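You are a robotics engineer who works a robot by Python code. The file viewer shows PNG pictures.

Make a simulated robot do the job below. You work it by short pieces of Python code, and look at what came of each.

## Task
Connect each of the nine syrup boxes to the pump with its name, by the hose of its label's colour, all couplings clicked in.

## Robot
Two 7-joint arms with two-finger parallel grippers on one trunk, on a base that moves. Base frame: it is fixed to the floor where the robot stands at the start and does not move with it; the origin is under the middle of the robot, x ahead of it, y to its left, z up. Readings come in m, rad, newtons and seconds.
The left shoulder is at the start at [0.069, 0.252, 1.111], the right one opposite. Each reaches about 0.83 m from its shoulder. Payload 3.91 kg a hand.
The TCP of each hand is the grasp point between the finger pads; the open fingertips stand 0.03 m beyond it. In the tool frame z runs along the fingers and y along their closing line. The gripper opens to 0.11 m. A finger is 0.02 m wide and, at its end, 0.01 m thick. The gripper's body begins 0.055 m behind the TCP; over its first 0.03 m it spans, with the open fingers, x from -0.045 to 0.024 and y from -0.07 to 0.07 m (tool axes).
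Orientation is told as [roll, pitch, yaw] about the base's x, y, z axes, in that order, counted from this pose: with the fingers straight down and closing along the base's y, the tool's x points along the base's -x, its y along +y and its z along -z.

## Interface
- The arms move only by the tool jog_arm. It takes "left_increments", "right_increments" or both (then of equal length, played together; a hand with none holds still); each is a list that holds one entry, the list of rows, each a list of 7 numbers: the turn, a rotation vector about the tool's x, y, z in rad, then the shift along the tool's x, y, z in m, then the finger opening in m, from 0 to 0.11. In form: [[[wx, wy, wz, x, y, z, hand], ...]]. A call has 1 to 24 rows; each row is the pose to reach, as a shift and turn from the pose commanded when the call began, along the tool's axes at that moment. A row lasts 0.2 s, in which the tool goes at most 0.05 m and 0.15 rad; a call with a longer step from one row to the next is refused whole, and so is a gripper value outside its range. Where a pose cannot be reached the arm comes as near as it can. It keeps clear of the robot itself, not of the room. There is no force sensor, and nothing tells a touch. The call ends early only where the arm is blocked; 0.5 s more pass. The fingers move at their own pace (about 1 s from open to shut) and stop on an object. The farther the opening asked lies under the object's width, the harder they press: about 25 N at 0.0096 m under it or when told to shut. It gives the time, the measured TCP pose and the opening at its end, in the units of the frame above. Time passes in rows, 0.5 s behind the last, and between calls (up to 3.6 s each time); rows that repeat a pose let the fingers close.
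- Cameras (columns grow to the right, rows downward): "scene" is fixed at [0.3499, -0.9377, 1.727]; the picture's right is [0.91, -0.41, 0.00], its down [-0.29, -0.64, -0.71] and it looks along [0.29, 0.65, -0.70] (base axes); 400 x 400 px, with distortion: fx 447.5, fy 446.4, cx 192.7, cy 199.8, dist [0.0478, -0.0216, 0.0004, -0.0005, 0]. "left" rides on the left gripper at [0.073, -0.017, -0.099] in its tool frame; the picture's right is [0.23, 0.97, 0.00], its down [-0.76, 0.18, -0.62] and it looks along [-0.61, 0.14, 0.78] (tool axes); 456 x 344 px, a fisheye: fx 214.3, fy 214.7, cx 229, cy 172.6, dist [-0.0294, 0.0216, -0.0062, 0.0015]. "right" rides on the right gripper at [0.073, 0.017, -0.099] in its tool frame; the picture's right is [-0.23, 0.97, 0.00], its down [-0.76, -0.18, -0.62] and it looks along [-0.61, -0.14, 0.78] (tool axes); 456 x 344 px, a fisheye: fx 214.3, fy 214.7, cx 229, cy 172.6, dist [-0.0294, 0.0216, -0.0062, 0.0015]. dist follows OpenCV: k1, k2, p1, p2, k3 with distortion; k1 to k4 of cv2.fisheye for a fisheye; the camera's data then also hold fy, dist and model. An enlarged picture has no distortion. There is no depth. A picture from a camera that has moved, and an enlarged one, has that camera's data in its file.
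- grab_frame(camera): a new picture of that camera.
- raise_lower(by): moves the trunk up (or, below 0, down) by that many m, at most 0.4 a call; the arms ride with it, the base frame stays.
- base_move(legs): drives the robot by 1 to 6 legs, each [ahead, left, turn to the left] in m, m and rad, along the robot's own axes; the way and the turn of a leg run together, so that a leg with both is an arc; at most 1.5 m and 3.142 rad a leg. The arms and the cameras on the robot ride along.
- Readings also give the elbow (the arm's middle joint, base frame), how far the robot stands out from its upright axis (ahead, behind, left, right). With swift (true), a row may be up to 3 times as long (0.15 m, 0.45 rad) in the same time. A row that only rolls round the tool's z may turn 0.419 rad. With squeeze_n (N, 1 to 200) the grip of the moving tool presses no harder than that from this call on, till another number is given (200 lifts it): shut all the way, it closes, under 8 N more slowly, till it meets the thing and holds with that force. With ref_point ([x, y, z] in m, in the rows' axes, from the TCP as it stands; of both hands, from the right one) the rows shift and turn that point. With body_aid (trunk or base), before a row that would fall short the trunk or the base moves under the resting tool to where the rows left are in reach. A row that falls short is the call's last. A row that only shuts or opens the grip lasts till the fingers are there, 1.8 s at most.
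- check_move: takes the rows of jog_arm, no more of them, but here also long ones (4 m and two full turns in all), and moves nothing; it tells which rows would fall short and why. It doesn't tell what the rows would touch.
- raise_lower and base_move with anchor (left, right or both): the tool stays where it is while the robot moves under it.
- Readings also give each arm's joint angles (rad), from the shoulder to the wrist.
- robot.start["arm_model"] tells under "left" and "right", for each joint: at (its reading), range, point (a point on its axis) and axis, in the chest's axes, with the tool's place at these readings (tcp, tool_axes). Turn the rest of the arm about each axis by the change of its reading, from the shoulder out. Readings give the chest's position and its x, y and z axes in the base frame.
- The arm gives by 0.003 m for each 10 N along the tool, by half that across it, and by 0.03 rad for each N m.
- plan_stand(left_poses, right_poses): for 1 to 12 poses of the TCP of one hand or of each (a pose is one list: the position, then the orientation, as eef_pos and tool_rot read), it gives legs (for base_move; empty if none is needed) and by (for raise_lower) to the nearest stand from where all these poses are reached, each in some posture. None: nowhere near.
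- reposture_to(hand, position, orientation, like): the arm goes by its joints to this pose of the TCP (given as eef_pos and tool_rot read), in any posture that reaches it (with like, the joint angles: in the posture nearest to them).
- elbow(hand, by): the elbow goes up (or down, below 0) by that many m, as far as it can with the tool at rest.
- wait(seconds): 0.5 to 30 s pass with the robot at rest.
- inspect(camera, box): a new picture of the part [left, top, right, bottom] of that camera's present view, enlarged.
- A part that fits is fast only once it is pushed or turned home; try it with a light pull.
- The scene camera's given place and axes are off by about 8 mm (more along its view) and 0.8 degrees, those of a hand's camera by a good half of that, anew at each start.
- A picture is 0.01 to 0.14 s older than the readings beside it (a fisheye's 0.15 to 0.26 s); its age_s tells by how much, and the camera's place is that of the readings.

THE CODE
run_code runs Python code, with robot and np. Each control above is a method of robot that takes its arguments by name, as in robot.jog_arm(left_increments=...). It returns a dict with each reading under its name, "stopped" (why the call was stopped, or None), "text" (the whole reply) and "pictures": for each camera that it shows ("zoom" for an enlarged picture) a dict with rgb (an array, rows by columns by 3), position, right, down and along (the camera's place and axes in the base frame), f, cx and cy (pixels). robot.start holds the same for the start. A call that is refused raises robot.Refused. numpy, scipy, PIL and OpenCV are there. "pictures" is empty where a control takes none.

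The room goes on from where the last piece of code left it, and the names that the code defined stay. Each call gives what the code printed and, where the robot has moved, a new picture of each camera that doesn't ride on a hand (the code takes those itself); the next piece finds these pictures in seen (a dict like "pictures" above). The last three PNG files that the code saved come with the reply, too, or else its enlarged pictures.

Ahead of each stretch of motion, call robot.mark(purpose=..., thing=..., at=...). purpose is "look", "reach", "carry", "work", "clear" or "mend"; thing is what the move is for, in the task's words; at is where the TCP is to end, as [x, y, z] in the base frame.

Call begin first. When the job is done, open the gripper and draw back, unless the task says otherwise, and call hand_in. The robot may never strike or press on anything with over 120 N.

Request:
begin()

```text
The code runs in /workdir/runs/start0.
clock: 0.0
left_eef_pos: [0.4313, -0.0293, 1.2108]
left_tool_rot: [-0.001, -0.001, 0.001]
left_grip_width: 0.11
left_joint angles: [2.632, 0.073, -1.395, 1.319, -1.063, 1.887, -1.763]
left_elbow: [0.3489, 0.2496, 1.2916]
right_eef_pos: [0.2983, -0.3988, 1.2656]
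right_tool_rot: [0.0, -0.001, 0.0]
right_grip_width: 0.1103
right_joint angles: [0.689, 2.145, 0.532, 1.822, -0.752, 2.011, -2.588]
right_elbow: [0.0568, -0.5234, 1.3051]
trunk travel left (down, up): [-0.375, 0.139]
robot x, y, heading: [0.0013, -0.0014, -0.002]
stands out: [0.476, 0.3, 0.317, 0.603]
chest position: [0.0523, 0.0014, 1.1204]
chest axes: [[0.8749, 0.0, -0.4843], [0.0, 1.0, 0.0], [0.4843, 0.0, 0.8749]]
at 0 s; pictures: scene
```

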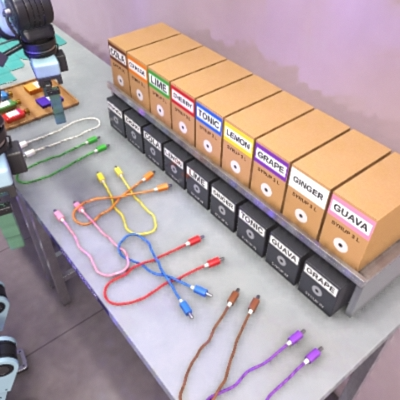

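```python
import numpy as np, json
from PIL import Image
print({k:v for k,v in robot.start.items() if k not in('pictures','text')})
for c in ['scene','left','right']:
    r=robot.grab_frame(camera=c)
    p=r['pictures'][c]
    print(c,{k:v for k,v in p.items() if k!='rgb'})
    Image.fromarray(p['rgb']).resize((p['rgb'].shape[1]*2,p['rgb'].shape[0]*2),Image.LANCZOS).save(f'{c}.png')
```

```text
{'stopped': None, 'clock': 0.0, 'left_eef_pos': [0.4313, -0.0293, 1.2108], 'left_tool_rot': [-0.001, -0.001, 0.001], 'left_grip_width': 0.11, 'left_joint angles': [2.632, 0.073, -1.395, 1.319, -1.063, 1.887, -1.763], 'left_elbow': [0.3489, 0.2496, 1.2916], 'right_eef_pos': [0.2983, -0.3988, 1.2656], 'right_tool_rot': [0.0, -0.001, 0.0], 'right_grip_width': 0.1103, 'right_joint angles': [0.689, 2.145, 0.532, 1.822, -0.752, 2.011, -2.588], 'right_elbow': [0.0568, -0.5234, 1.3051], 'trunk travel left (down, up)': [-0.375, 0.139], 'robot x, y, heading': [0.0013, -0.0014, -0.002], 'stands out': [0.476, 0.3, 0.317, 0.603], 'chest position': [0.0523, 0.0014, 1.1204], 'chest axes': [[0.8749, 0.0, -0.4843], [0.0, 1.0, 0.0], [0.4843, 0.0, 0.8749]], 'arm_model': {'left': {'at': [2.63161, 0.074, -1.39539, 1.31877, -1.06343, 1.886, -1.76348], 'range': [[-1.15192, 2.96706], [-0.40143, 2.56563], [-2.56563, 2.56563], [0.03491, 2.51327], [-2.86234, 2.86234], [-2.00713, 2.00713], [-3.00197, 3.00197]], 'point': [[0.02, 0.182, 0.0], [0.02, 0.252, 0.0], [0.0686, 0.2594, 0.0869], [0.1785, 0.2471, 0.2941], [0.1944, 0.165, 0.3538], [0.1961, -0.0298, 0.4292], [0.2228, -0.0299, 0.3811]], 'axis': [[0.0, -1.0, 0.0], [-0.8727, 0.0, 0.4882], [-0.4869, -0.0739, -0.8703], [0.8656, -0.174, -0.4695], [-0.0083, 0.9325, -0.3611], [0.8582, 0.192, 0.4761], [-0.4854, 0.0016, 0.8743]], 'slides': [False, False, False, False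, False, False, False], 'tcp': [0.2883, -0.0301, 0.2631], 'tool_axes': [[-0.8743, -0.0006, -0.4854], [0.0003, 1.0, -0.0017], [0.4854, -0.0016, -0.8743]]}, 'right': {'at': [0.68871, 2.14518, 0.53267, 1.82177, -0.75276, 2.00992, -2.58815], 'range': [[-1.15192, 2.96706], [-0.40143, 2.56563], [-2.56563, 2.56563], [0.03491, 2.51327], [-2.86234, 2.86234], [-2.00713, 2.00713], [-3.00197, 3.00197]], 'point': [[0.02, -0.182, 0.0], [0.02, -0.252, 0.0], [-0.0145, -0.3358, 0.0419], [-0.0831, -0.5231, 0.1659], [-0.0443, -0.4987, 0.2579], [0.0534, -0.3993, 0.4135], [0.0801, -0.3993, 0.3654]], 'axis': [[0.0, -1.0, 0.0], [-0.772, 0.0, -0.6356], [-0.3453, -0.8395, 0.4195], [-0.8517, 0.4681, 0.2355], [0.4675, 0.4758, 0.745], [-0.4598, 0.8507, -0.2547], [0.4846, 0.0, -0.8747]], 'slides': [False, False, False, False, False, False, False], 'tcp': [0.1455, -0.3993, 0.2473], 'tool_axes': [[-0.8747, -0.0001, -0.4846], [-0.0001, 1.0, 0.0], [0.4846, 0.0, -0.8747]]}}}
scene {'position': array([ 0.3499, -0.9377,  1.727 ]), 'right': array([ 0.9115, -0.4113,  0.    ]), 'down': array([-0.2887, -0.64  , -0.7121]), 'along': array([ 0.2928,  0.6491, -0.7021]), 'f': 447.5, 'cx': 192.7, 'cy': 199.8, 'fy': 446.4, 'dist': array([ 0.0478, -0.0216,  0.0004, -0.0005,  0.    ]), 'model': 'radial', 'age_s': 0.094}
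left {'position': array([ 0.3564, -0.0472,  1.3092]), 'right': array([-0.2283,  0.9736, -0.0015]), 'down': array([0.761 , 0.1794, 0.6234]), 'along': array([ 0.6072,  0.1412, -0.7819]), 'f': 214.3, 'cx': 229.0, 'cy': 172.6, 'fy': 214.7, 'dist': array([-0.0294,  0.0216, -0.0062,  0.0015]), 'model': 'fisheye', 'age_s': 0.18}
right {'position': array([ 0.2255, -0.3815,  1.3654]), 'right': array([2.274e-01, 9.738e-01, 4.000e-04]), 'down': array([ 0.7607, -0.1779,  0.6242]), 'along': array([ 0.6079, -0.1416, -0.7812]), 'f': 214.3, 'cx': 229.0, 'cy': 172.6, 'fy': 214.7, 'dist': array([-0.0294,  0.0216, -0.0062,  0.0015]), 'model': 'fisheye', 'age_s': 0.246}
at 0 s; pictures: scene.png, left.png, right.png
```

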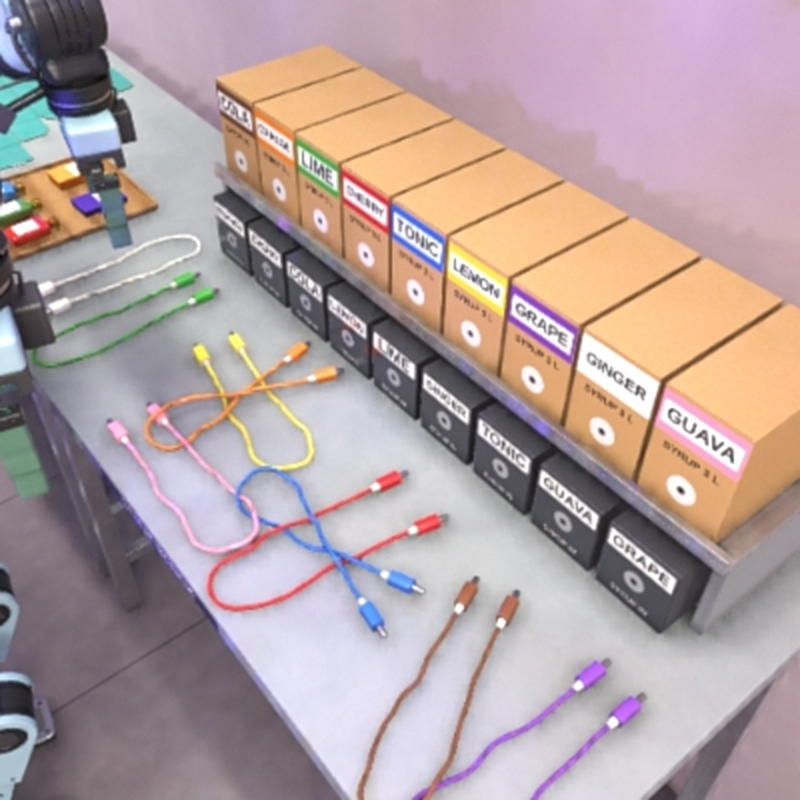

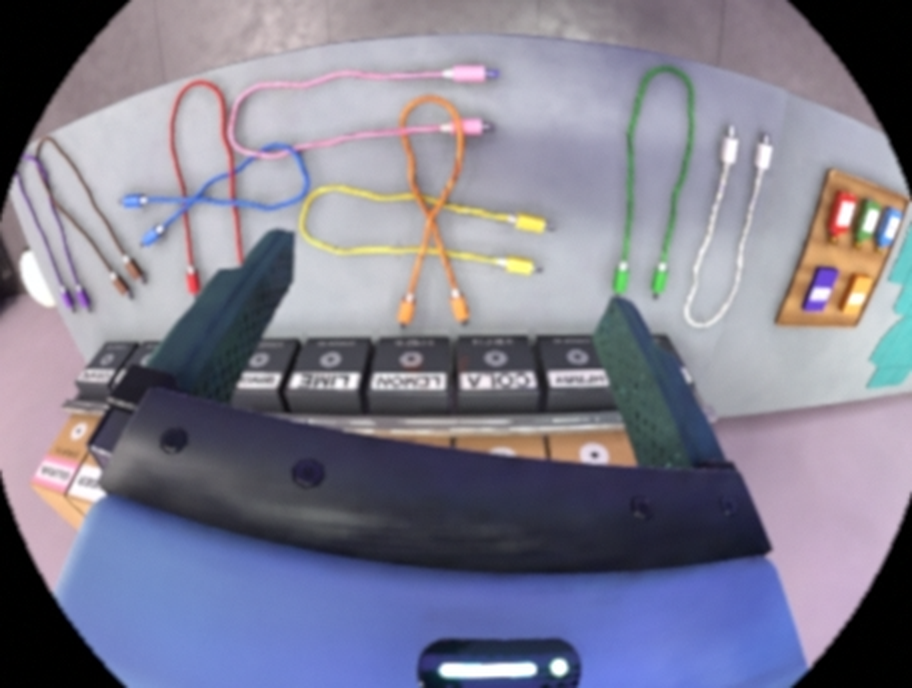

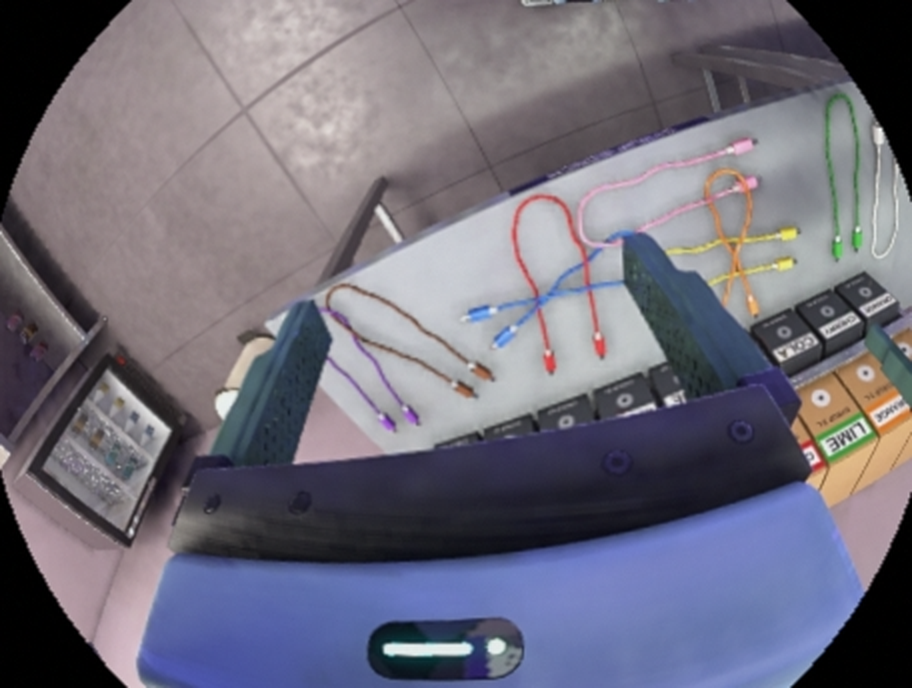

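```python
def zoom(cam,box,name=None):
    r=robot.inspect(camera=cam,box=box)
    p=r['pictures']['zoom']
    if name: Image.fromarray(p['rgb']).save(name)
    return p
p=zoom('scene',[95,80,225,210],'a.png')
print({k:v for k,v in p.items() if k!='rgb'},p['rgb'].shape)
p=zoom('scene',[190,170,370,350],'b.png')
p=zoom('scene',[160,220,270,330],'c.png')
```

```text
{'position': array([ 0.3499, -0.9377,  1.727 ]), 'right': array([ 0.9115, -0.4113,  0.    ]), 'down': array([-0.2887, -0.64  , -0.7121]), 'along': array([ 0.2928,  0.6491, -0.7021]), 'f': 1376.9, 'cx': 300.1, 'cy': 368.4, 'age_s': 0.094} (400, 400, 3)
at 0 s; pictures: a.png, b.png, c.png
```

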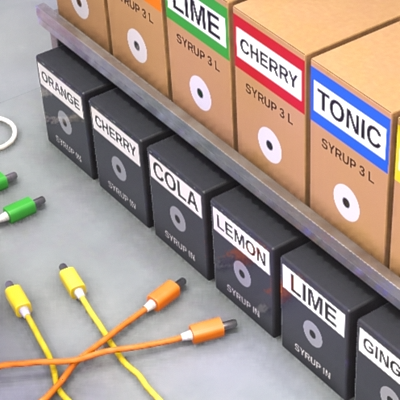

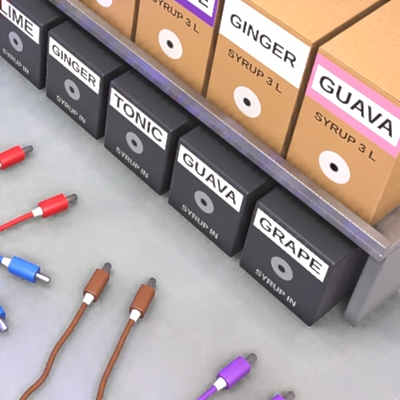

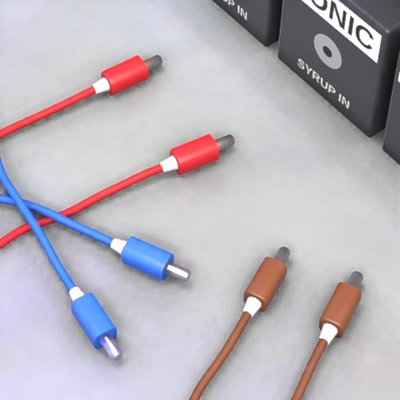

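```python
import cv2
def ray(p,u,v):
    if p.get('model')=='fisheye':
        K=np.array([[p['f'],0,p['cx']],[0,p['fy'],p['cy']],[0,0,1.]])
        xd=(u-p['cx'])/p['f'];yd=(v-p['cy'])/p['fy'];td=np.hypot(xd,yd);k=p['dist'];t=td
        for _ in range(20):
            t=t-(t*(1+k[0]*t**2+k[1]*t**4+k[2]*t**6+k[3]*t**8)-td)/(1+3*k[0]*t**2+5*k[1]*t**4+7*k[2]*t**6+9*k[3]*t**8)
        s=np.sin(t)/max(td,1e-9);d=np.array([xd*s,yd*s,np.cos(t)])
    elif p.get('model')=='radial':
        K=np.array([[p['f'],0,p['cx']],[0,p['fy'],p['cy']],[0,0,1.]])
        x,y=cv2.undistortPoints(np.array([[[u,v]]],float),K,np.array(p['dist']))[0,0];d=np.array([x,y,1.])
    else:
        d=np.array([(u-p['cx'])/p['f'],(v-p['cy'])/p.get('fy',p['f']),1.])
    w=d[0]*np.array(p['right'])+d[1]*np.array(p['down'])+d[2]*np.array(p['along'])
    return np.array(p['position'],float),w/np.linalg.norm(w)
def proj(p,X):
    d=np.array(X,float)-p['position'];c=np.array([d@p['right'],d@p['down'],d@p['along']])
    if p.get('model')=='fisheye':
        r=np.hypot(c[0],c[1]);t=np.arctan2(r,c[2]);k=p['dist'];td=t*(1+k[0]*t**2+k[1]*t**4+k[2]*t**6+k[3]*t**8)
        return np.array([p['cx']+p['f']*td*c[0]/max(r,1e-12),p['cy']+p['fy']*td*c[1]/max(r,1e-12)])
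    x,y=c[0]/c[2],c[1]/c[2]
    if p.get('model')=='radial':
        k=p['dist'];r2=x*x+y*y;s=1+k[0]*r2+k[1]*r2*r2+k[4]*r2**3
        x,y=x*s+2*k[2]*x*y+k[3]*(r2+2*x*x),y*s+k[2]*(r2+2*y*y)+2*k[3]*x*y
    return np.array([p['cx']+p['f']*x,p['cy']+p.get('fy',p['f'])*y])
def tri(rs):
    A=np.zeros((3,3));b=np.zeros(3)
    for o,d in rs:
        M=np.eye(3)-np.outer(d,d);A+=M;b+=M@o
    X=np.linalg.solve(A,b)
    return X,[np.linalg.norm(np.cross(X-o,d)) for o,d in rs]
def onplane(r,ax,val):
    o,d=r;return o+d*(val-o[ax])/d[ax]
np.set_printoptions(precision=4,suppress=True,linewidth=160)
Z={}
Z['l1']=zoom('left',[140,90,300,220],'a.png')
Z['l2']=zoom('left',[280,20,420,180],'b.png')
Z['l3']=zoom('left',[100,20,270,150],'c.png')
for k in Z: print({a:v for a,v in Z[k].items() if a!='rgb'},Z[k]['rgb'].shape)
```

```text
{'position': array([ 0.3564, -0.0472,  1.3092]), 'right': array([-0.2283,  0.9736, -0.0015]), 'down': array([0.761 , 0.1794, 0.6234]), 'along': array([ 0.6072,  0.1412, -0.7819]), 'f': 544.9, 'cx': 256.4, 'cy': 281.2, 'age_s': 0.18} (456, 456, 3)
{'position': array([ 0.3564, -0.0472,  1.3092]), 'right': array([-0.2283,  0.9736, -0.0015]), 'down': array([0.761 , 0.1794, 0.6234]), 'along': array([ 0.6072,  0.1412, -0.7819]), 'f': 207.9, 'cx': 10.0, 'cy': 445.6, 'age_s': 0.18} (456, 456, 3)
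{'position': array([ 0.3564, -0.0472,  1.3092]), 'right': array([-0.2283,  0.9736, -0.0015]), 'down': array([0.761 , 0.1794, 0.6234]), 'along': array([ 0.6072,  0.1412, -0.7819]), 'f': 403.5, 'cx': 359.4, 'cy': 461.7, 'age_s': 0.18} (456, 456, 3)
at 0 s; pictures: a.png, b.png, c.png
```

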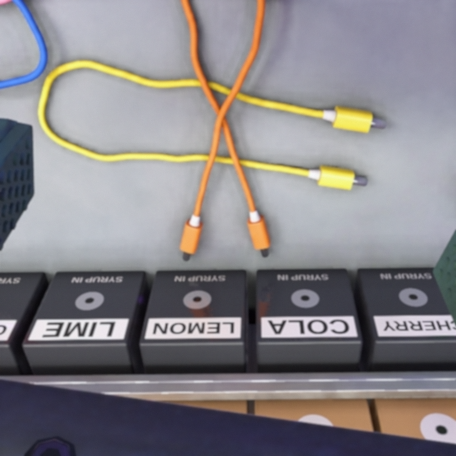

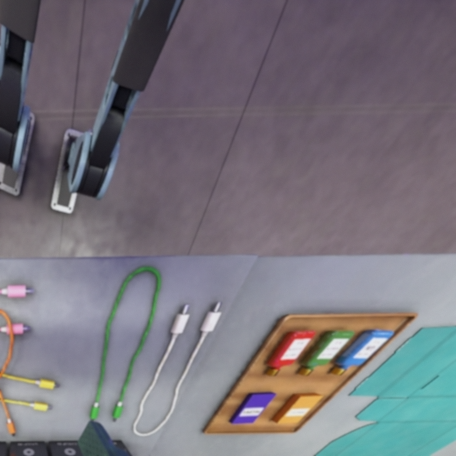

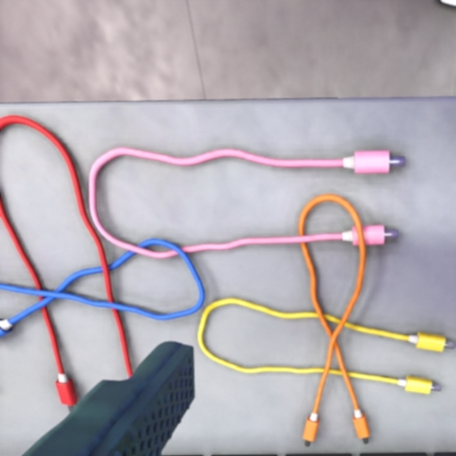

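```python
S={}
for c in ['scene','left','right']:
    S[c]=robot.grab_frame(camera=c)['pictures'][c]
# rough pixel positions in the 2x pictures
def h(a): return (a[0]/2-0.25,a[1]/2-0.25)
pts={
'pLIME':dict(scene=(394,378),left=(330,360)),
'pLEMON':dict(scene=(348,337),left=(410,359)),
'pCOLA':dict(scene=(306,302),left=(495,358),right=(784,331)),
'pCHERRY':dict(scene=(268,269),left=(577,357),right=(827,311)),
'pORANGE':dict(scene=(232,240),right=(866,293)),
'pGINGER':dict(scene=(445,420),left=(259,359),right=(623,407)),
'pTONIC':dict(scene=(501,467),right=(566,422)),
'bLIME':dict(scene=(321,220),left=(594,455),right=(821,398)),
'bORANGE':dict(scene=(279,189),right=(866,372)),
'bGUAVA':dict(scene=(682,490),left=(78,432)),
'red1':dict(scene=(388,483),right=(599,346)),
'red2':dict(scene=(427,525),left=(193,280),right=(549,361)),
'or1':dict(scene=(297,353),left=(460,309)),
'or2':dict(scene=(326,375),left=(406,311),right=(753,305)),
'y1':dict(scene=(201,355),left=(531,223),right=(788,233)),
'y2':dict(scene=(236,343),left=(519,266),right=(784,264)),
'pk1':dict(scene=(119,434),left=(469,73),right=(741,147)),
'pk2':dict(scene=(155,413),left=(467,128),right=(748,184)),
'g1':dict(scene=(184,281),left=(660,279),right=(857,236)),
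'g2':dict(scene=(203,297),left=(621,279),right=(837,248)),
'w1':dict(scene=(42,290),left=(763,157)),
'w2':dict(scene=(59,305),left=(729,150),right=(879,134)),
'b1':dict(scene=(402,582),left=(133,201),right=(480,314)),
'b2':dict(scene=(372,616),left=(151,237),right=(502,337)),
'br1':dict(scene=(467,594),left=(135,269),right=(482,372)),
'br2':dict(scene=(508,608),left=(121,285),right=(464,388)),
'pu1':dict(scene=(592,675),left=(83,298),right=(409,414)),
'pu2':dict(scene=(627,711),left=(67,297),right=(387,421)),
}
for k,v in pts.items():
    X,e=tri([ray(S[c],*h(uv)) for c,uv in v.items()]);print(k,X,np.round(e,4))
```

```text
pLIME [ 0.7291 -0.1318  0.8984] [0.0061 0.0061]
pLEMON [ 0.7032 -0.0294  0.8996] [0.0048 0.0048]
pCOLA [0.677  0.0739 0.9018] [0.0081 0.0035 0.0053]
pCHERRY [0.6525 0.1754 0.902 ] [0.0084 0.0031 0.0054]
pORANGE [0.6183 0.2572 0.9147] [0.0091 0.0091]
pGINGER [ 0.7549 -0.2331  0.9067] [0.01   0.003  0.0108]
pTONIC [ 0.7802 -0.3308  0.9004] [0.0065 0.0065]
bLIME [0.7627 0.1922 0.9715] [0.0278 0.0402 0.0429]
bORANGE [0.6792 0.1754 1.0343] [0.0066 0.0066]
bGUAVA [ 0.8627 -0.5301  1.0331] [0.0059 0.0059]
red1 [ 0.6591 -0.2647  0.8609] [0.0089 0.0089]
red2 [ 0.6735 -0.3464  0.8618] [0.0077 0.0017 0.007 ]
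or1 [0.6434 0.0207 0.8529] [0.0075 0.0075]
or2 [ 0.6439 -0.0296  0.8747] [0.0308 0.0173 0.0433]
y1 [0.5119 0.0727 0.8587] [0.0093 0.0028 0.0071]
y2 [0.5664 0.0739 0.8619] [0.0097 0.0037 0.0063]
pk1 [ 0.3686 -0.0341  0.8555] [0.009  0.0003 0.0093]
pk2 [ 0.423  -0.0227  0.8624] [0.0096 0.003  0.0075]
g1 [0.5366 0.2638 0.855 ] [0.0095 0.0035 0.0066]
g2 [0.5526 0.2078 0.8575] [0.0098 0.0027 0.0072]
w1 [0.3255 0.3615 0.8232] [0.0042 0.0042]
w2 [0.3446 0.2765 0.8581] [0.0093 0.002  0.0076]
b1 [ 0.5762 -0.4302  0.8712] [0.0261 0.0152 0.0119]
b2 [ 0.5944 -0.4156  0.8609] [0.0404 0.0208 0.0203]
br1 [ 0.671  -0.4535  0.8627] [0.0071 0.0018 0.007 ]
br2 [ 0.7024 -0.4894  0.8632] [0.0057 0.0035 0.0058]
pu1 [ 0.7429 -0.5958  0.8633] [0.006  0.0038 0.0049]
pu2 [ 0.7518 -0.6426  0.8629] [0.0056 0.0034 0.0071]
at 0 s; pictures: none, as the robot has not moved
```

```python
import time
def zat(cam,X,half,P=None):
    p=P if P is not None else S[cam]
    u,v=proj(p,X);H,W=p['rgb'].shape[:2]
    b=[int(round(u-half)),int(round(v-half)),int(round(u+half)),int(round(v+half))]
    dx=max(0,-b[0])-max(0,b[2]-W);dy=max(0,-b[1])-max(0,b[3]-H)
    b=[b[0]+dx,b[1]+dy,b[2]+dx,b[3]+dy]
    return zoom(cam,b)
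def save(ims,name,sc=1):
    ims=[i['rgb'] if isinstance(i,dict) else i for i in ims]
    H=max(i.shape[0] for i in ims)
    im=np.hstack([np.pad(i,((0,H-i.shape[0]),(0,4),(0,0))) for i in ims])
    I=Image.fromarray(im)
    if sc!=1: I=I.resize((int(I.width*sc),int(I.height*sc)),Image.LANCZOS)
    I.save(name)
a=zoom('scene',[295,235,375,325]);b=zat('scene',[0.6735,-0.3464,0.87],33);
save([a,b],'a.png',1.5)
a=zat('left',[0.423,-0.0227,0.8624],38);b=zat('left',[0.7032,-0.0294,0.8996],38)
save([a,b],'b.png',1.5)
a=zoom('scene',[0,0,130,130]);b=zoom('scene',[0,110,140,250])
save([a,b],'c.png',1.5)
```

```text
at 0 s; pictures: a.png, b.png, c.png
```

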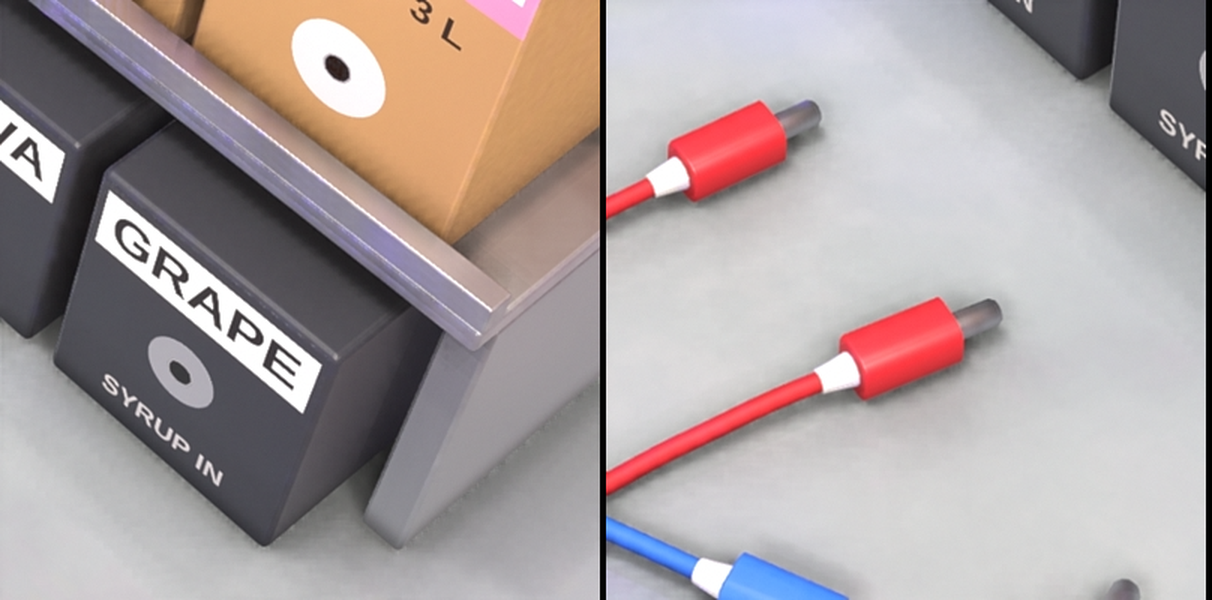

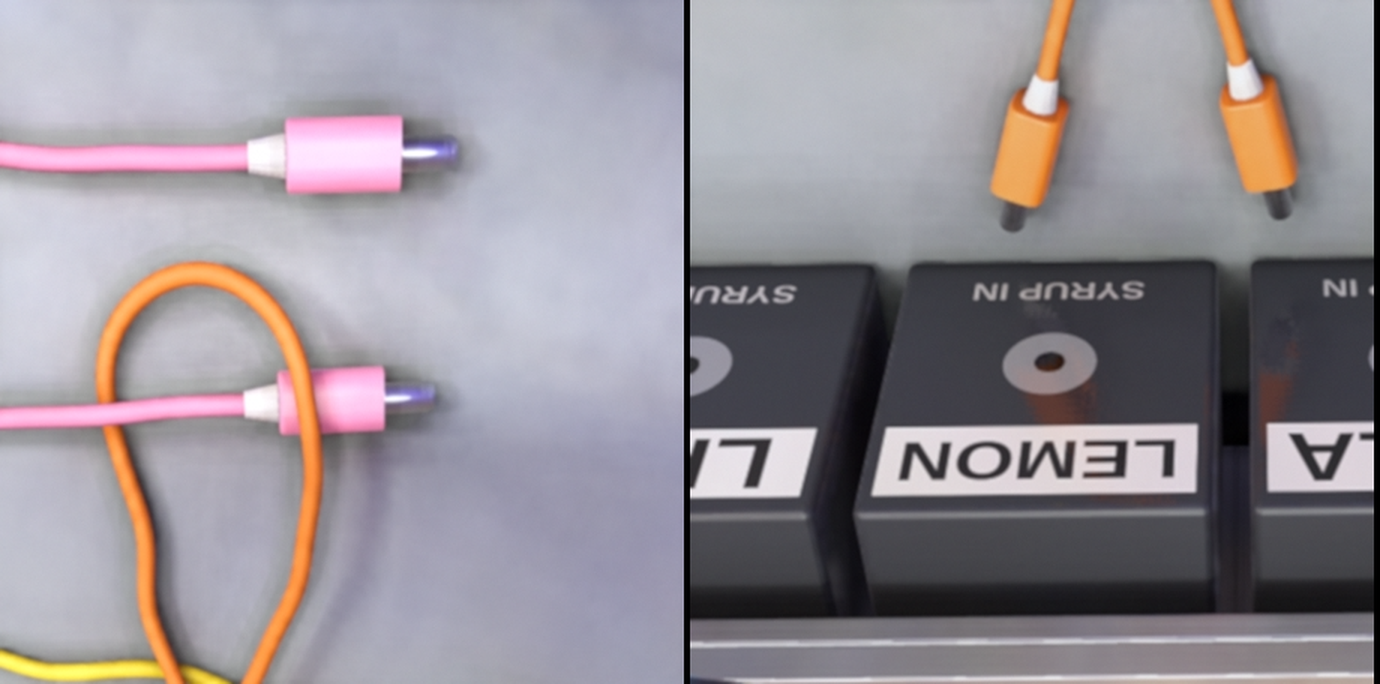

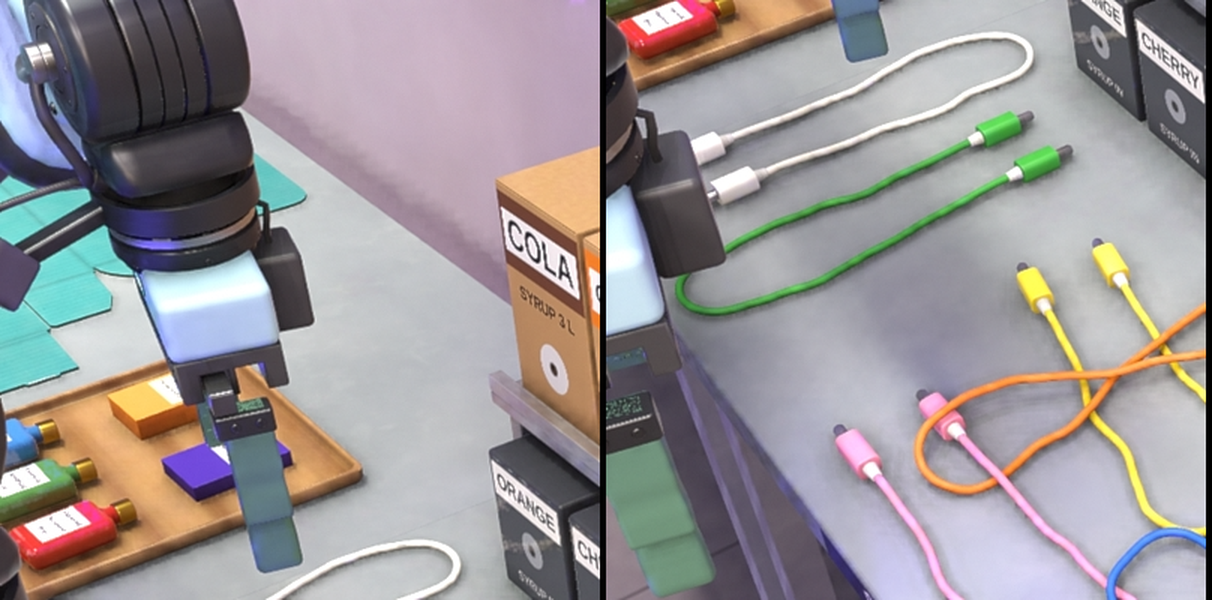

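```python
from scipy.ndimage import map_coordinates, gaussian_filter
from scipy.optimize import least_squares
from scipy.spatial.transform import Rotation as Rot
def projN(p,X):
    d=np.asarray(X,float)-p['position'];c=np.stack([d@p['right'],d@p['down'],d@p['along']],-1)
    assert p.get('model') is None
    return np.stack([p['cx']+p['f']*c[...,0]/c[...,2],p['cy']+p['f']*c[...,1]/c[...,2]],-1)
def rect(p,C,e1,e2,h1,h2,res):
    a=np.arange(-h1,h1+1e-9,res);b=np.arange(-h2,h2+1e-9,res)
    A,B=np.meshgrid(a,b);X=C+A[...,None]*e1+B[...,None]*e2
    uv=projN(p,X).astype(np.float32)
    return cv2.remap(p['rgb'],uv[...,0],uv[...,1],cv2.INTER_CUBIC,borderMode=cv2.BORDER_CONSTANT)
psi=np.radians(14.1);nn=np.array([np.cos(psi),np.sin(psi),0]);tt=np.array([-np.sin(psi),np.cos(psi),0]);zz=np.array([0,0,1.])
P4=np.array([0.729,-0.132,0.90])
def pump0(i): return P4+(4-i)*0.105*tt
def box0(i): return P4+(4-i)*0.105*tt+0.04*nn+0.133*zz
ZS={}
rows=[]
for cam,lst in dict(scene=[('p',i) for i in range(9)]+[('b',i) for i in range(9)],left=[('p',i) for i in (1,2,3,4,5,8)]+[('b',2),('b',8)],right=[('p',i) for i in (0,1,2,5,6)]+[('b',1),('b',2)]).items():
    ims=[]
    for k,i in lst:
        X=pump0(i) if k=='p' else box0(i)
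        z=zat(cam,X,33 if cam=='scene' else 30);ZS[cam,k,i]=z
        ims.append(rect(z,X,-tt,-zz,0.04,0.04,0.0005))
    for j in range(0,len(ims),9):
        r=ims[j:j+9];r+= [np.zeros_like(r[0])]*(9-len(r));rows.append(np.hstack(r))
Image.fromarray(np.vstack(rows)).save('a.png')
```

```text
at 0 s; pictures: a.png
```

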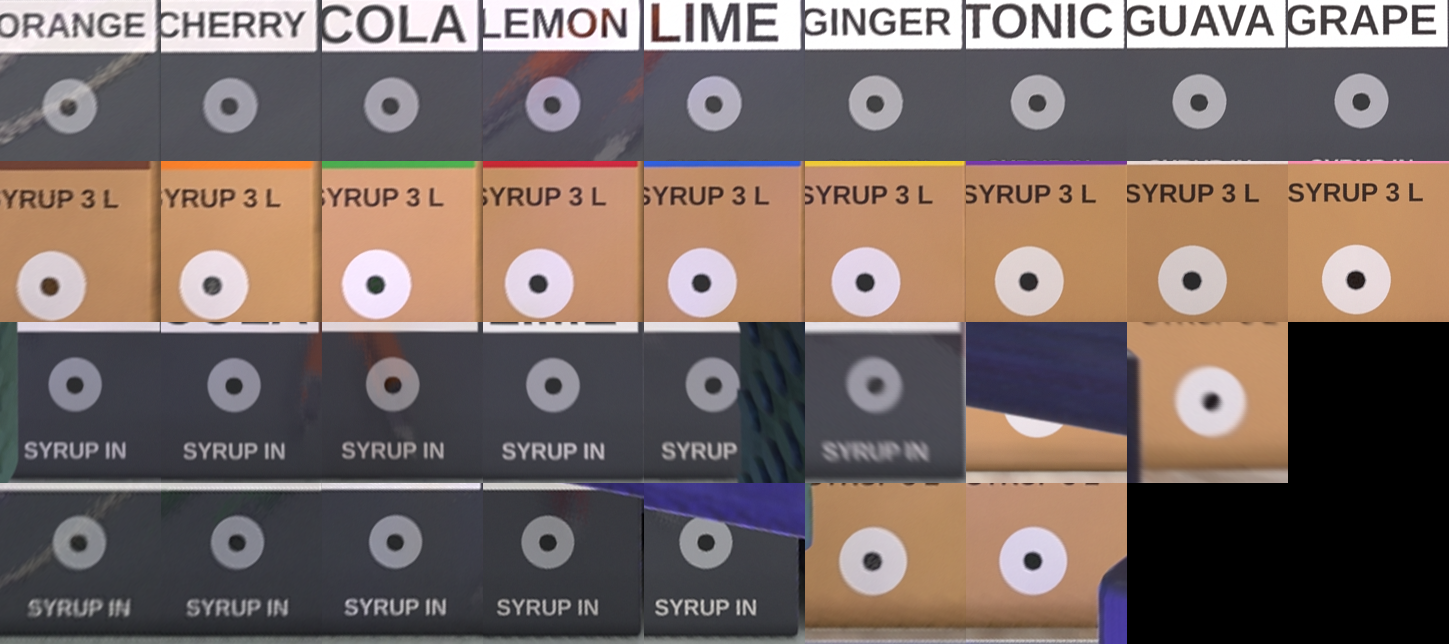

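```python
def ringfit(p,C,R0,search=0.025,res=0.0002,e1=None,show=False,init=None):
    e1=-tt if e1 is None else e1;e2=-zz
    h=search+R0+0.004
    im=rect(p,C,e1,e2,h,h,res)
    g=im.astype(float)[...,2]  # blue channel: bright on rings
    n=g.shape[0];c0=h/res
    # coarse: template
    r=int(R0/res);m=r+12
    yy,xx=np.mgrid[-m:m+1,-m:m+1];rr=np.hypot(xx,yy)
    T=((rr<r)&(rr>0.0045/res)).astype(np.float32)
    M=cv2.matchTemplate(g.astype(np.float32),T,cv2.TM_CCOEFF_NORMED)
    iy,ix=np.unravel_index(M.argmax(),M.shape);c=np.array([ix+m,iy+m],float);R=R0/res
    gs=gaussian_filter(g,1.2)
    for it in range(2):
        an=np.linspace(0,2*np.pi,120,endpoint=False);ro=np.arange(-10,10.01,0.25)
        xs=c[0]+np.cos(an)[:,None]*(R+ro);ys=c[1]+np.sin(an)[:,None]*(R+ro)
        pr=map_coordinates(gs,[ys,xs],order=1);dg=-np.gradient(pr,axis=1)
        k=dg.argmax(1);st=dg.max(1)
        w=np.clip(dg-0.5*st[:,None],0,None)*(np.abs(ro[None]-ro[k][:,None])<5);rk=(w*ro).sum(1)/(w.sum(1)+1e-9)
        ok=st>0.45*np.percentile(st,80)
        E=np.stack([c[0]+np.cos(an)*(R+rk),c[1]+np.sin(an)*(R+rk)],1)[ok]
        s=least_squares(lambda q:np.hypot(E[:,0]-q[0],E[:,1]-q[1])-q[2],[c[0],c[1],R],loss='cauchy',f_scale=0.5)
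        c=s.x[:2];R=s.x[2]
    X=C+(c[0]-c0)*res*e1+(c[1]-c0)*res*e2
    q=dict(X=X,R=R*res,uv=projN(p,X),score=float(M.max()),med=float(np.median(np.abs(s.fun))*res),n=int((np.abs(s.fun)<1.5).sum()))
    if show:
        im=im.copy();cv2.circle(im,(int(round(c[0]*16)),int(round(c[1]*16))),int(R*16),(0,255,0),1,cv2.LINE_AA,4);q['im']=im
    return q
OB0=[]
for (cam,k,i),z in ZS.items():
    if (cam,k,i) in [('left','b',2)]: continue
    X=pump0(i) if k=='p' else box0(i)
    q=ringfit(z,X,0.0133 if k=='p' else 0.017,search=0.028)
    d=q['X']-X
    print(cam,k,i,'ds %.1f dz %.1f R %.2f sc %.2f med %.2f n %d'%(d@tt*1e3,d[2]*1e3,q['R']*1e3,q['score'],q['med']*1e3,q['n']))
    OB0.append(dict(cam=cam,k=k,i=i,p={a:v for a,v in z.items() if a!='rgb'},uv=q['uv'],ang=q['R']/np.linalg.norm(q['X']-z['position'])))
```

```text
scene p 0 ds 5.4 dz -12.9 R 13.48 sc 0.92 med 0.07 n 112
scene p 1 ds 5.6 dz -12.5 R 13.50 sc 0.94 med 0.10 n 117
scene p 2 ds 5.4 dz -12.2 R 13.53 sc 0.94 med 0.08 n 120
scene p 3 ds 5.2 dz -11.8 R 13.54 sc 0.94 med 0.07 n 120
scene p 4 ds 5.0 dz -11.5 R 13.56 sc 0.94 med 0.06 n 120
scene p 5 ds 4.9 dz -11.2 R 13.53 sc 0.94 med 0.07 n 120
scene p 6 ds 4.3 dz -10.9 R 13.55 sc 0.94 med 0.05 n 120
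scene p 7 ds 4.0 dz -10.5 R 13.53 sc 0.94 med 0.05 n 120
scene p 8 ds 3.5 dz -10.1 R 13.54 sc 0.94 med 0.05 n 120
scene b 0 ds 14.5 dz -22.2 R 17.20 sc 0.94 med 0.10 n 119
scene b 1 ds 13.8 dz -21.8 R 17.17 sc 0.95 med 0.08 n 120
scene b 2 ds 12.9 dz -21.4 R 17.21 sc 0.94 med 0.07 n 120
scene b 3 ds 12.1 dz -21.0 R 17.20 sc 0.95 med 0.08 n 120
scene b 4 ds 11.0 dz -20.6 R 17.20 sc 0.95 med 0.06 n 120
scene b 5 ds 9.8 dz -20.2 R 17.22 sc 0.95 med 0.06 n 120
scene b 6 ds 8.6 dz -19.8 R 17.23 sc 0.95 med 0.06 n 120
scene b 7 ds 7.5 dz -19.4 R 17.21 sc 0.95 med 0.05 n 120
scene b 8 ds 6.0 dz -19.0 R 17.24 sc 0.94 med 0.04 n 120
left p 1 ds 2.7 dz 9.0 R 13.34 sc 0.96 med 0.05 n 120
left p 2 ds 3.7 dz 8.7 R 13.34 sc 0.96 med 0.05 n 120
left p 3 ds 4.9 dz 9.0 R 13.38 sc 0.95 med 0.04 n 120
left p 4 ds 5.2 dz 8.7 R 13.41 sc 0.96 med 0.07 n 120
left p 5 ds 5.9 dz 8.9 R 13.48 sc 0.95 med 0.08 n 116
left p 8 ds 5.7 dz 8.9 R 13.66 sc 0.92 med 0.21 n 84
left b 8 ds -1.5 dz 0.5 R 17.33 sc 0.92 med 0.16 n 93
right p 0 ds 0.5 dz 10.4 R 13.24 sc 0.95 med 0.05 n 119
right p 1 ds 2.0 dz 10.5 R 13.25 sc 0.96 med 0.04 n 120
right p 2 ds 3.4 dz 10.9 R 13.23 sc 0.96 med 0.02 n 120
right p 5 ds 7.8 dz 10.7 R 13.21 sc 0.97 med 0.02 n 120
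right p 6 ds 9.3 dz 10.6 R 13.20 sc 0.88 med 0.03 n 97
right b 1 ds 6.2 dz 1.2 R 16.91 sc 0.96 med 0.03 n 120
right b 2 ds 6.6 dz 1.3 R 16.91 sc 0.96 med 0.03 n 120
at 0 s; pictures: none, as the robot has not moved
```

```python
CAL={c:np.zeros(6) for c in ('scene','left','right')}
def corr(p,cam,c=None):
    c=CAL[cam] if c is None else c
    R=np.stack([p['right'],p['down'],p['along']],1)
    U,_,Vt=np.linalg.svd(R);R=U@Vt
    R2=R@Rot.from_rotvec(c[3:]).as_matrix()
    q=dict(p);q['position']=np.array(p['position'])+R@c[:3];q['right'],q['down'],q['along']=R2.T
    return q
RK=np.array([0.729,-0.132,0.90,psi,0.105,0.04,0.133,0.0135,0.0172,0.0])
def sock(k,i,rk=None):
    rk=RK if rk is None else rk
    n=np.array([np.cos(rk[3]),np.sin(rk[3]),0]);t=np.array([-np.sin(rk[3]),np.cos(rk[3]),0])
    X=rk[:3]+(4-i)*rk[4]*t
    if k=='b': X=X+rk[5]*n+rk[6]*zz+rk[9]*t
    return X
def BA(OB,verbose=True):
    global RK,nn,tt
    def f(x):
        rk=x[:10];cal=dict(scene=x[10:16],left=x[16:22],right=x[22:28]);r=[]
        for o in OB:
            p=corr(o['p'],o['cam'],cal[o['cam']]);X=sock(o['k'],o['i'],rk)
            org,d=ray(p,*o['uv']);D=np.linalg.norm(X-org)
            r+=list(np.cross(X-org,d)/o.get('sig',0.0004))
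            r.append((o['ang']*D-(rk[7] if o['k']=='p' else rk[8]))/0.00015)
        for c,(a,b) in dict(scene=(0.008,0.011),left=(0.003,0.006),right=(0.003,0.006)).items():
            r+=list(cal[c][:3]/a)+list(cal[c][3:]/b)
        r.append(rk[9]/0.0003)
        return np.array(r)
    s=least_squares(f,np.r_[RK,CAL['scene'],CAL['left'],CAL['right']],loss='soft_l1',x_scale=0.001)
    RK=s.x[:10];CAL.update(scene=s.x[10:16],left=s.x[16:22],right=s.x[22:28])
    nn=np.array([np.cos(RK[3]),np.sin(RK[3]),0]);tt=np.array([-np.sin(RK[3]),np.cos(RK[3]),0])
    sd=np.sqrt(np.diag(np.linalg.inv(s.jac.T@s.jac)))
    if verbose:
        print('RK',RK,np.degrees(RK[3]));print('sd',sd[:10]);print(CAL);print('rms',np.sqrt(np.mean(s.fun[:4*len(OB)]**2)))
    return s
s=BA(OB0)
for k,v in pts.items():
    X,e=tri([ray(corr(S[c],c),*h(uv)) for c,uv in v.items()]);print(k,X,np.round(e,4),'s,d',round((X-RK[:3])@tt,3),round(-(X-RK[:3])@nn,3))
```

```text
RK [ 0.7295 -0.1246  0.9074  0.2444  0.1044  0.0348  0.1278  0.0134  0.0169  0.    ] 14.001137447322053
sd [0.0048 0.003  0.005  0.0041 0.0009 0.0007 0.0011 0.0001 0.0002 0.0002]
{'scene': array([ 0.0018, -0.0075,  0.0026,  0.0069, -0.0009,  0.0006]), 'left': array([-0.0005,  0.0003,  0.0014, -0.0013,  0.0045,  0.0012]), 'right': array([-0.0007, -0.0009, -0.0015,  0.0009, -0.0007,  0.0011])}
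rms 0.22474597777269537
pLIME [ 0.7287 -0.1263  0.9082] [0.0002 0.0002] s,d -0.001 0.001
pLEMON [ 0.7024 -0.0257  0.9109] [0.0017 0.0017] s,d 0.103 0.002
pCOLA [0.6773 0.0764 0.9079] [0.0024 0.001  0.0023] s,d 0.208 0.002
pCHERRY [0.6532 0.1778 0.9079] [0.0023 0.001  0.0015] s,d 0.312 0.001
pORANGE [0.6276 0.2785 0.9099] [0.0009 0.0009] s,d 0.416 0.001
pGINGER [ 0.7552 -0.2289  0.9113] [0.0013 0.0055 0.0065] s,d -0.107 0.0
pTONIC [ 0.7799 -0.3274  0.9079] [0.0017 0.0017] s,d -0.209 0.0
bLIME [0.7662 0.1978 0.9744] [0.0189 0.0375 0.0433] s,d 0.304 -0.114
bORANGE [0.6888 0.1929 1.0327] [0.0009 0.0009] s,d 0.318 -0.037
bGUAVA [ 0.8642 -0.5218  1.0368] [0.0001 0.0001] s,d -0.418 -0.035
red1 [ 0.6588 -0.2616  0.8694] [0.0007 0.0007] s,d -0.116 0.102
red2 [ 0.6736 -0.3415  0.8668] [0.0014 0.0011 0.0007] s,d -0.197 0.107
or1 [0.6422 0.0229 0.8671] [0.0014 0.0014] s,d 0.164 0.049
or2 [ 0.6444 -0.0262  0.8804] [0.0259 0.017  0.0398] s,d 0.116 0.059
y1 [0.5117 0.073  0.8683] [0.0003 0.0008 0.0009] s,d 0.244 0.163
y2 [0.5662 0.0749 0.8704] [0.0009 0.0009 0.0012] s,d 0.233 0.11
pk1 [ 0.3699 -0.033   0.866 ] [0.0008 0.0004 0.0011] s,d 0.176 0.327
pk2 [ 0.4236 -0.0216  0.8724] [0.0017 0.0021 0.0006] s,d 0.174 0.272
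g1 [0.5368 0.2636 0.8636] [0.0013 0.0012 0.0018] s,d 0.423 0.093
g2 [0.5526 0.2079 0.8661] [0.0008 0.0006 0.0002] s,d 0.365 0.091
w1 [0.3306 0.3258 0.8681] [0.0022 0.0022] s,d 0.534 0.278
w2 [0.346  0.2708 0.8716] [0.0007 0.0014 0.0011] s,d 0.476 0.276
b1 [ 0.5763 -0.4246  0.8767] [0.0334 0.0161 0.0176] s,d -0.254 0.221
b2 [ 0.5949 -0.41    0.8652] [0.0322 0.0192 0.0135] s,d -0.244 0.2
br1 [ 0.6712 -0.4479  0.8671] [0.0016 0.0012 0.0008] s,d -0.3 0.135
br2 [ 0.7025 -0.4837  0.8673] [0.0032 0.0007 0.0031] s,d -0.342 0.113
pu1 [ 0.743  -0.5897  0.8668] [0.0026 0.0009 0.0034] s,d -0.455 0.099
pu2 [ 0.7519 -0.6364  0.8661] [0.0034 0.0018 0.0019] s,d -0.502 0.102
at 0 s; pictures: none, as the robot has not moved
```

```python
def W(s,d,z): return np.array([RK[0],RK[1],0])+s*tt-d*nn+z*zz
def SD(X): 
    X=np.asarray(X);return np.array([(X-RK[:3])@tt,-(X-RK[:3])@nn,X[2]])
def projA(p,X):
    d=np.asarray(X,float)-p['position'];c=np.stack([d@p['right'],d@p['down'],d@p['along']],-1)
    if p.get('model')=='fisheye':
        r=np.hypot(c[...,0],c[...,1]);t=np.arctan2(r,c[...,2]);k=p['dist'];td=t*(1+k[0]*t**2+k[1]*t**4+k[2]*t**6+k[3]*t**8)
        return np.stack([p['cx']+p['f']*td*c[...,0]/r,p['cy']+p['fy']*td*c[...,1]/r],-1),t<1.25
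    x,y=c[...,0]/c[...,2],c[...,1]/c[...,2]
    if p.get('model')=='radial':
        k=p['dist'];r2=x*x+y*y;s=1+k[0]*r2+k[1]*r2*r2
        x,y=x*s+2*k[2]*x*y+k[3]*(r2+2*x*x),y*s+k[2]*(r2+2*y*y)+2*k[3]*x*y
    return np.stack([p['cx']+p['f']*x,p['cy']+p.get('fy',p['f'])*y],-1),c[...,2]>0.01
def tiles(cam,n=None,size=None):
    base=robot.grab_frame(camera=cam)['pictures'][cam];H,Wd=base['rgb'].shape[:2]
    size=size or 100;out=[base]
    for y in list(range(0,H-size,size-10))+[H-size]:
        for x in list(range(0,Wd-size,size-10))+[Wd-size]:
            if cam!='scene' and (y>H*0.55 or np.hypot(x+size/2-229,y+size/2-172)>215): continue
            try: out.append(zoom(cam,[x,y,x+size,y+size]))
            except Exception as e: print(e)
    return out
def ortho(ps,cam,s0=0.66,s1=-0.66,d0=-0.06,d1=0.42,z=0.865,res=0.001,grid=True):
    sv=np.arange(s0,s1,-res);dv=np.arange(d0,d1,res);A,B=np.meshgrid(sv,dv)
    X=W(0,0,z)+A[...,None]*tt-B[...,None]*nn
    out=np.zeros(A.shape+(3,),np.uint8);best=np.zeros(A.shape)
    for p in ps:
        q=corr(p,cam);uv,ok=projA(q,X);H,Wd=p['rgb'].shape[:2]
        ok=ok&(uv[...,0]>1)&(uv[...,0]<Wd-2)&(uv[...,1]>1)&(uv[...,1]<H-2)
        w=ok*(p['f']*(1 if p.get('model') is None else 0.3))
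        uv=uv.astype(np.float32);im=cv2.remap(p['rgb'],uv[...,0],uv[...,1],cv2.INTER_LINEAR)
        m=w>best;out[m]=im[m];best[m]=w[m]
    if grid:
        st=0.1 if s0-s1>0.35 else 0.02
        for s in np.arange(np.ceil(s1/st)*st,s0,st):
            x=int(round((s0-s)/res));cv2.line(out,(x,0),(x,8),(255,255,0),1);cv2.putText(out,'%.2f'%s,(x-16,20),0,0.38,(255,255,0),1)
            for d in np.arange(np.ceil(d0/st)*st,d1,st):
                y=int(round((d-d0)/res));cv2.drawMarker(out,(x,y),(0,0,0),cv2.MARKER_CROSS,5,1)
        for d in np.arange(np.ceil(d0/st)*st,d1,st):
            y=int(round((d-d0)/res));cv2.putText(out,'%.2f'%d,(0,y+4),0,0.38,(255,255,0),1)
    return out
t0=time.time()
T={c:tiles(c) for c in ('scene','left','right')};print(time.time()-t0)
for c,nm in zip(T,'abc'): Image.fromarray(ortho(T[c],c)).save(nm+'.png')
```

```text
43.25327134132385
at 0 s; pictures: a.png, b.png, c.png
```

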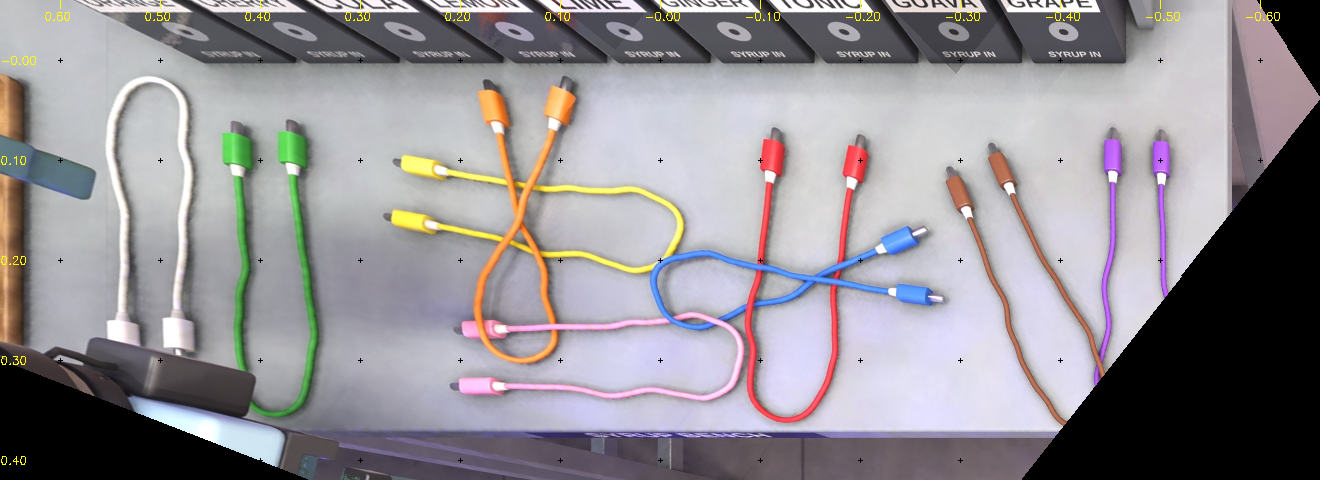

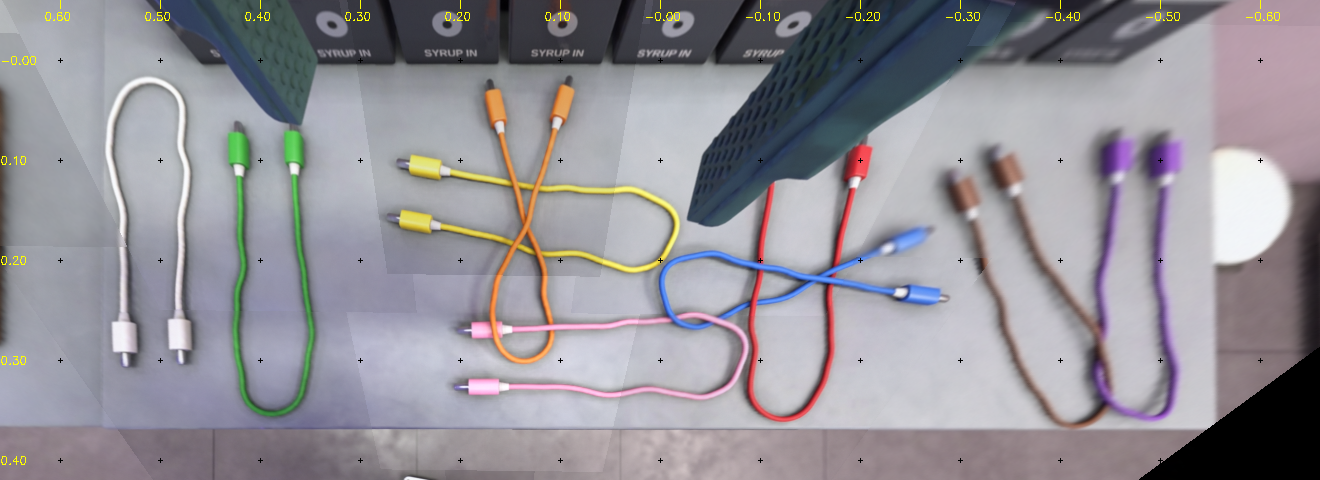

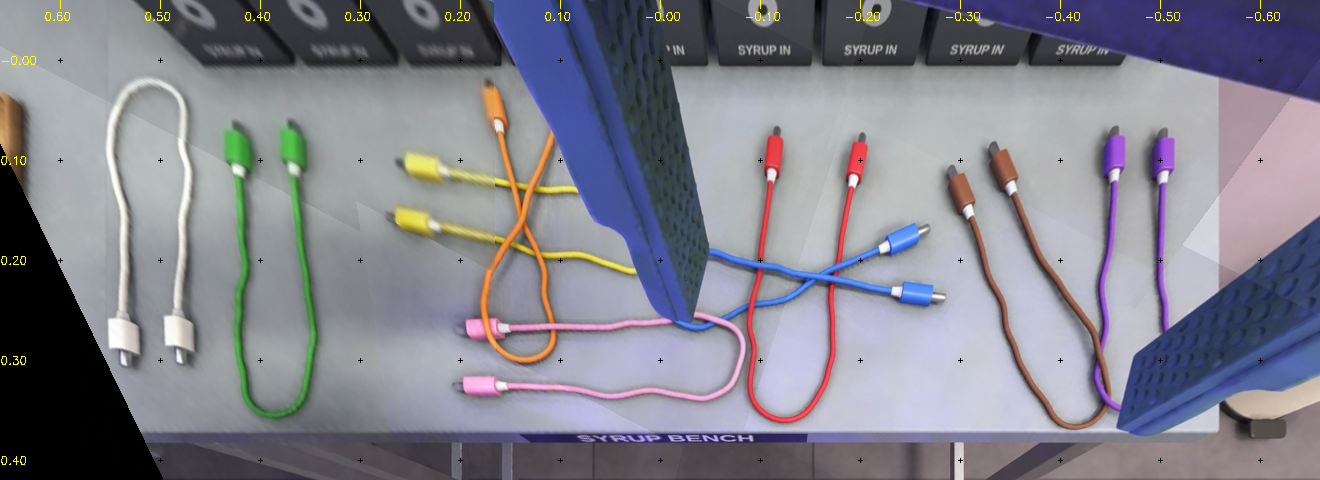

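```python
a=zat('scene',W(0.13,0.2,0.865),45);b=zat('scene',W(-0.05,0.24,0.865),36);c=zat('scene',W(-0.15,0.22,0.865),36)
save([a,b,c],'a.png',1.25)
a=zat('right',W(-0.45,0.31,0.865),30);b=zat('left',W(-0.04,0.24,0.865),36);c=zat('right',W(-0.13,0.23,0.865),30)
save([a,b,c],'b.png',1.1)
```

```text
at 0 s; pictures: a.png, b.png
```

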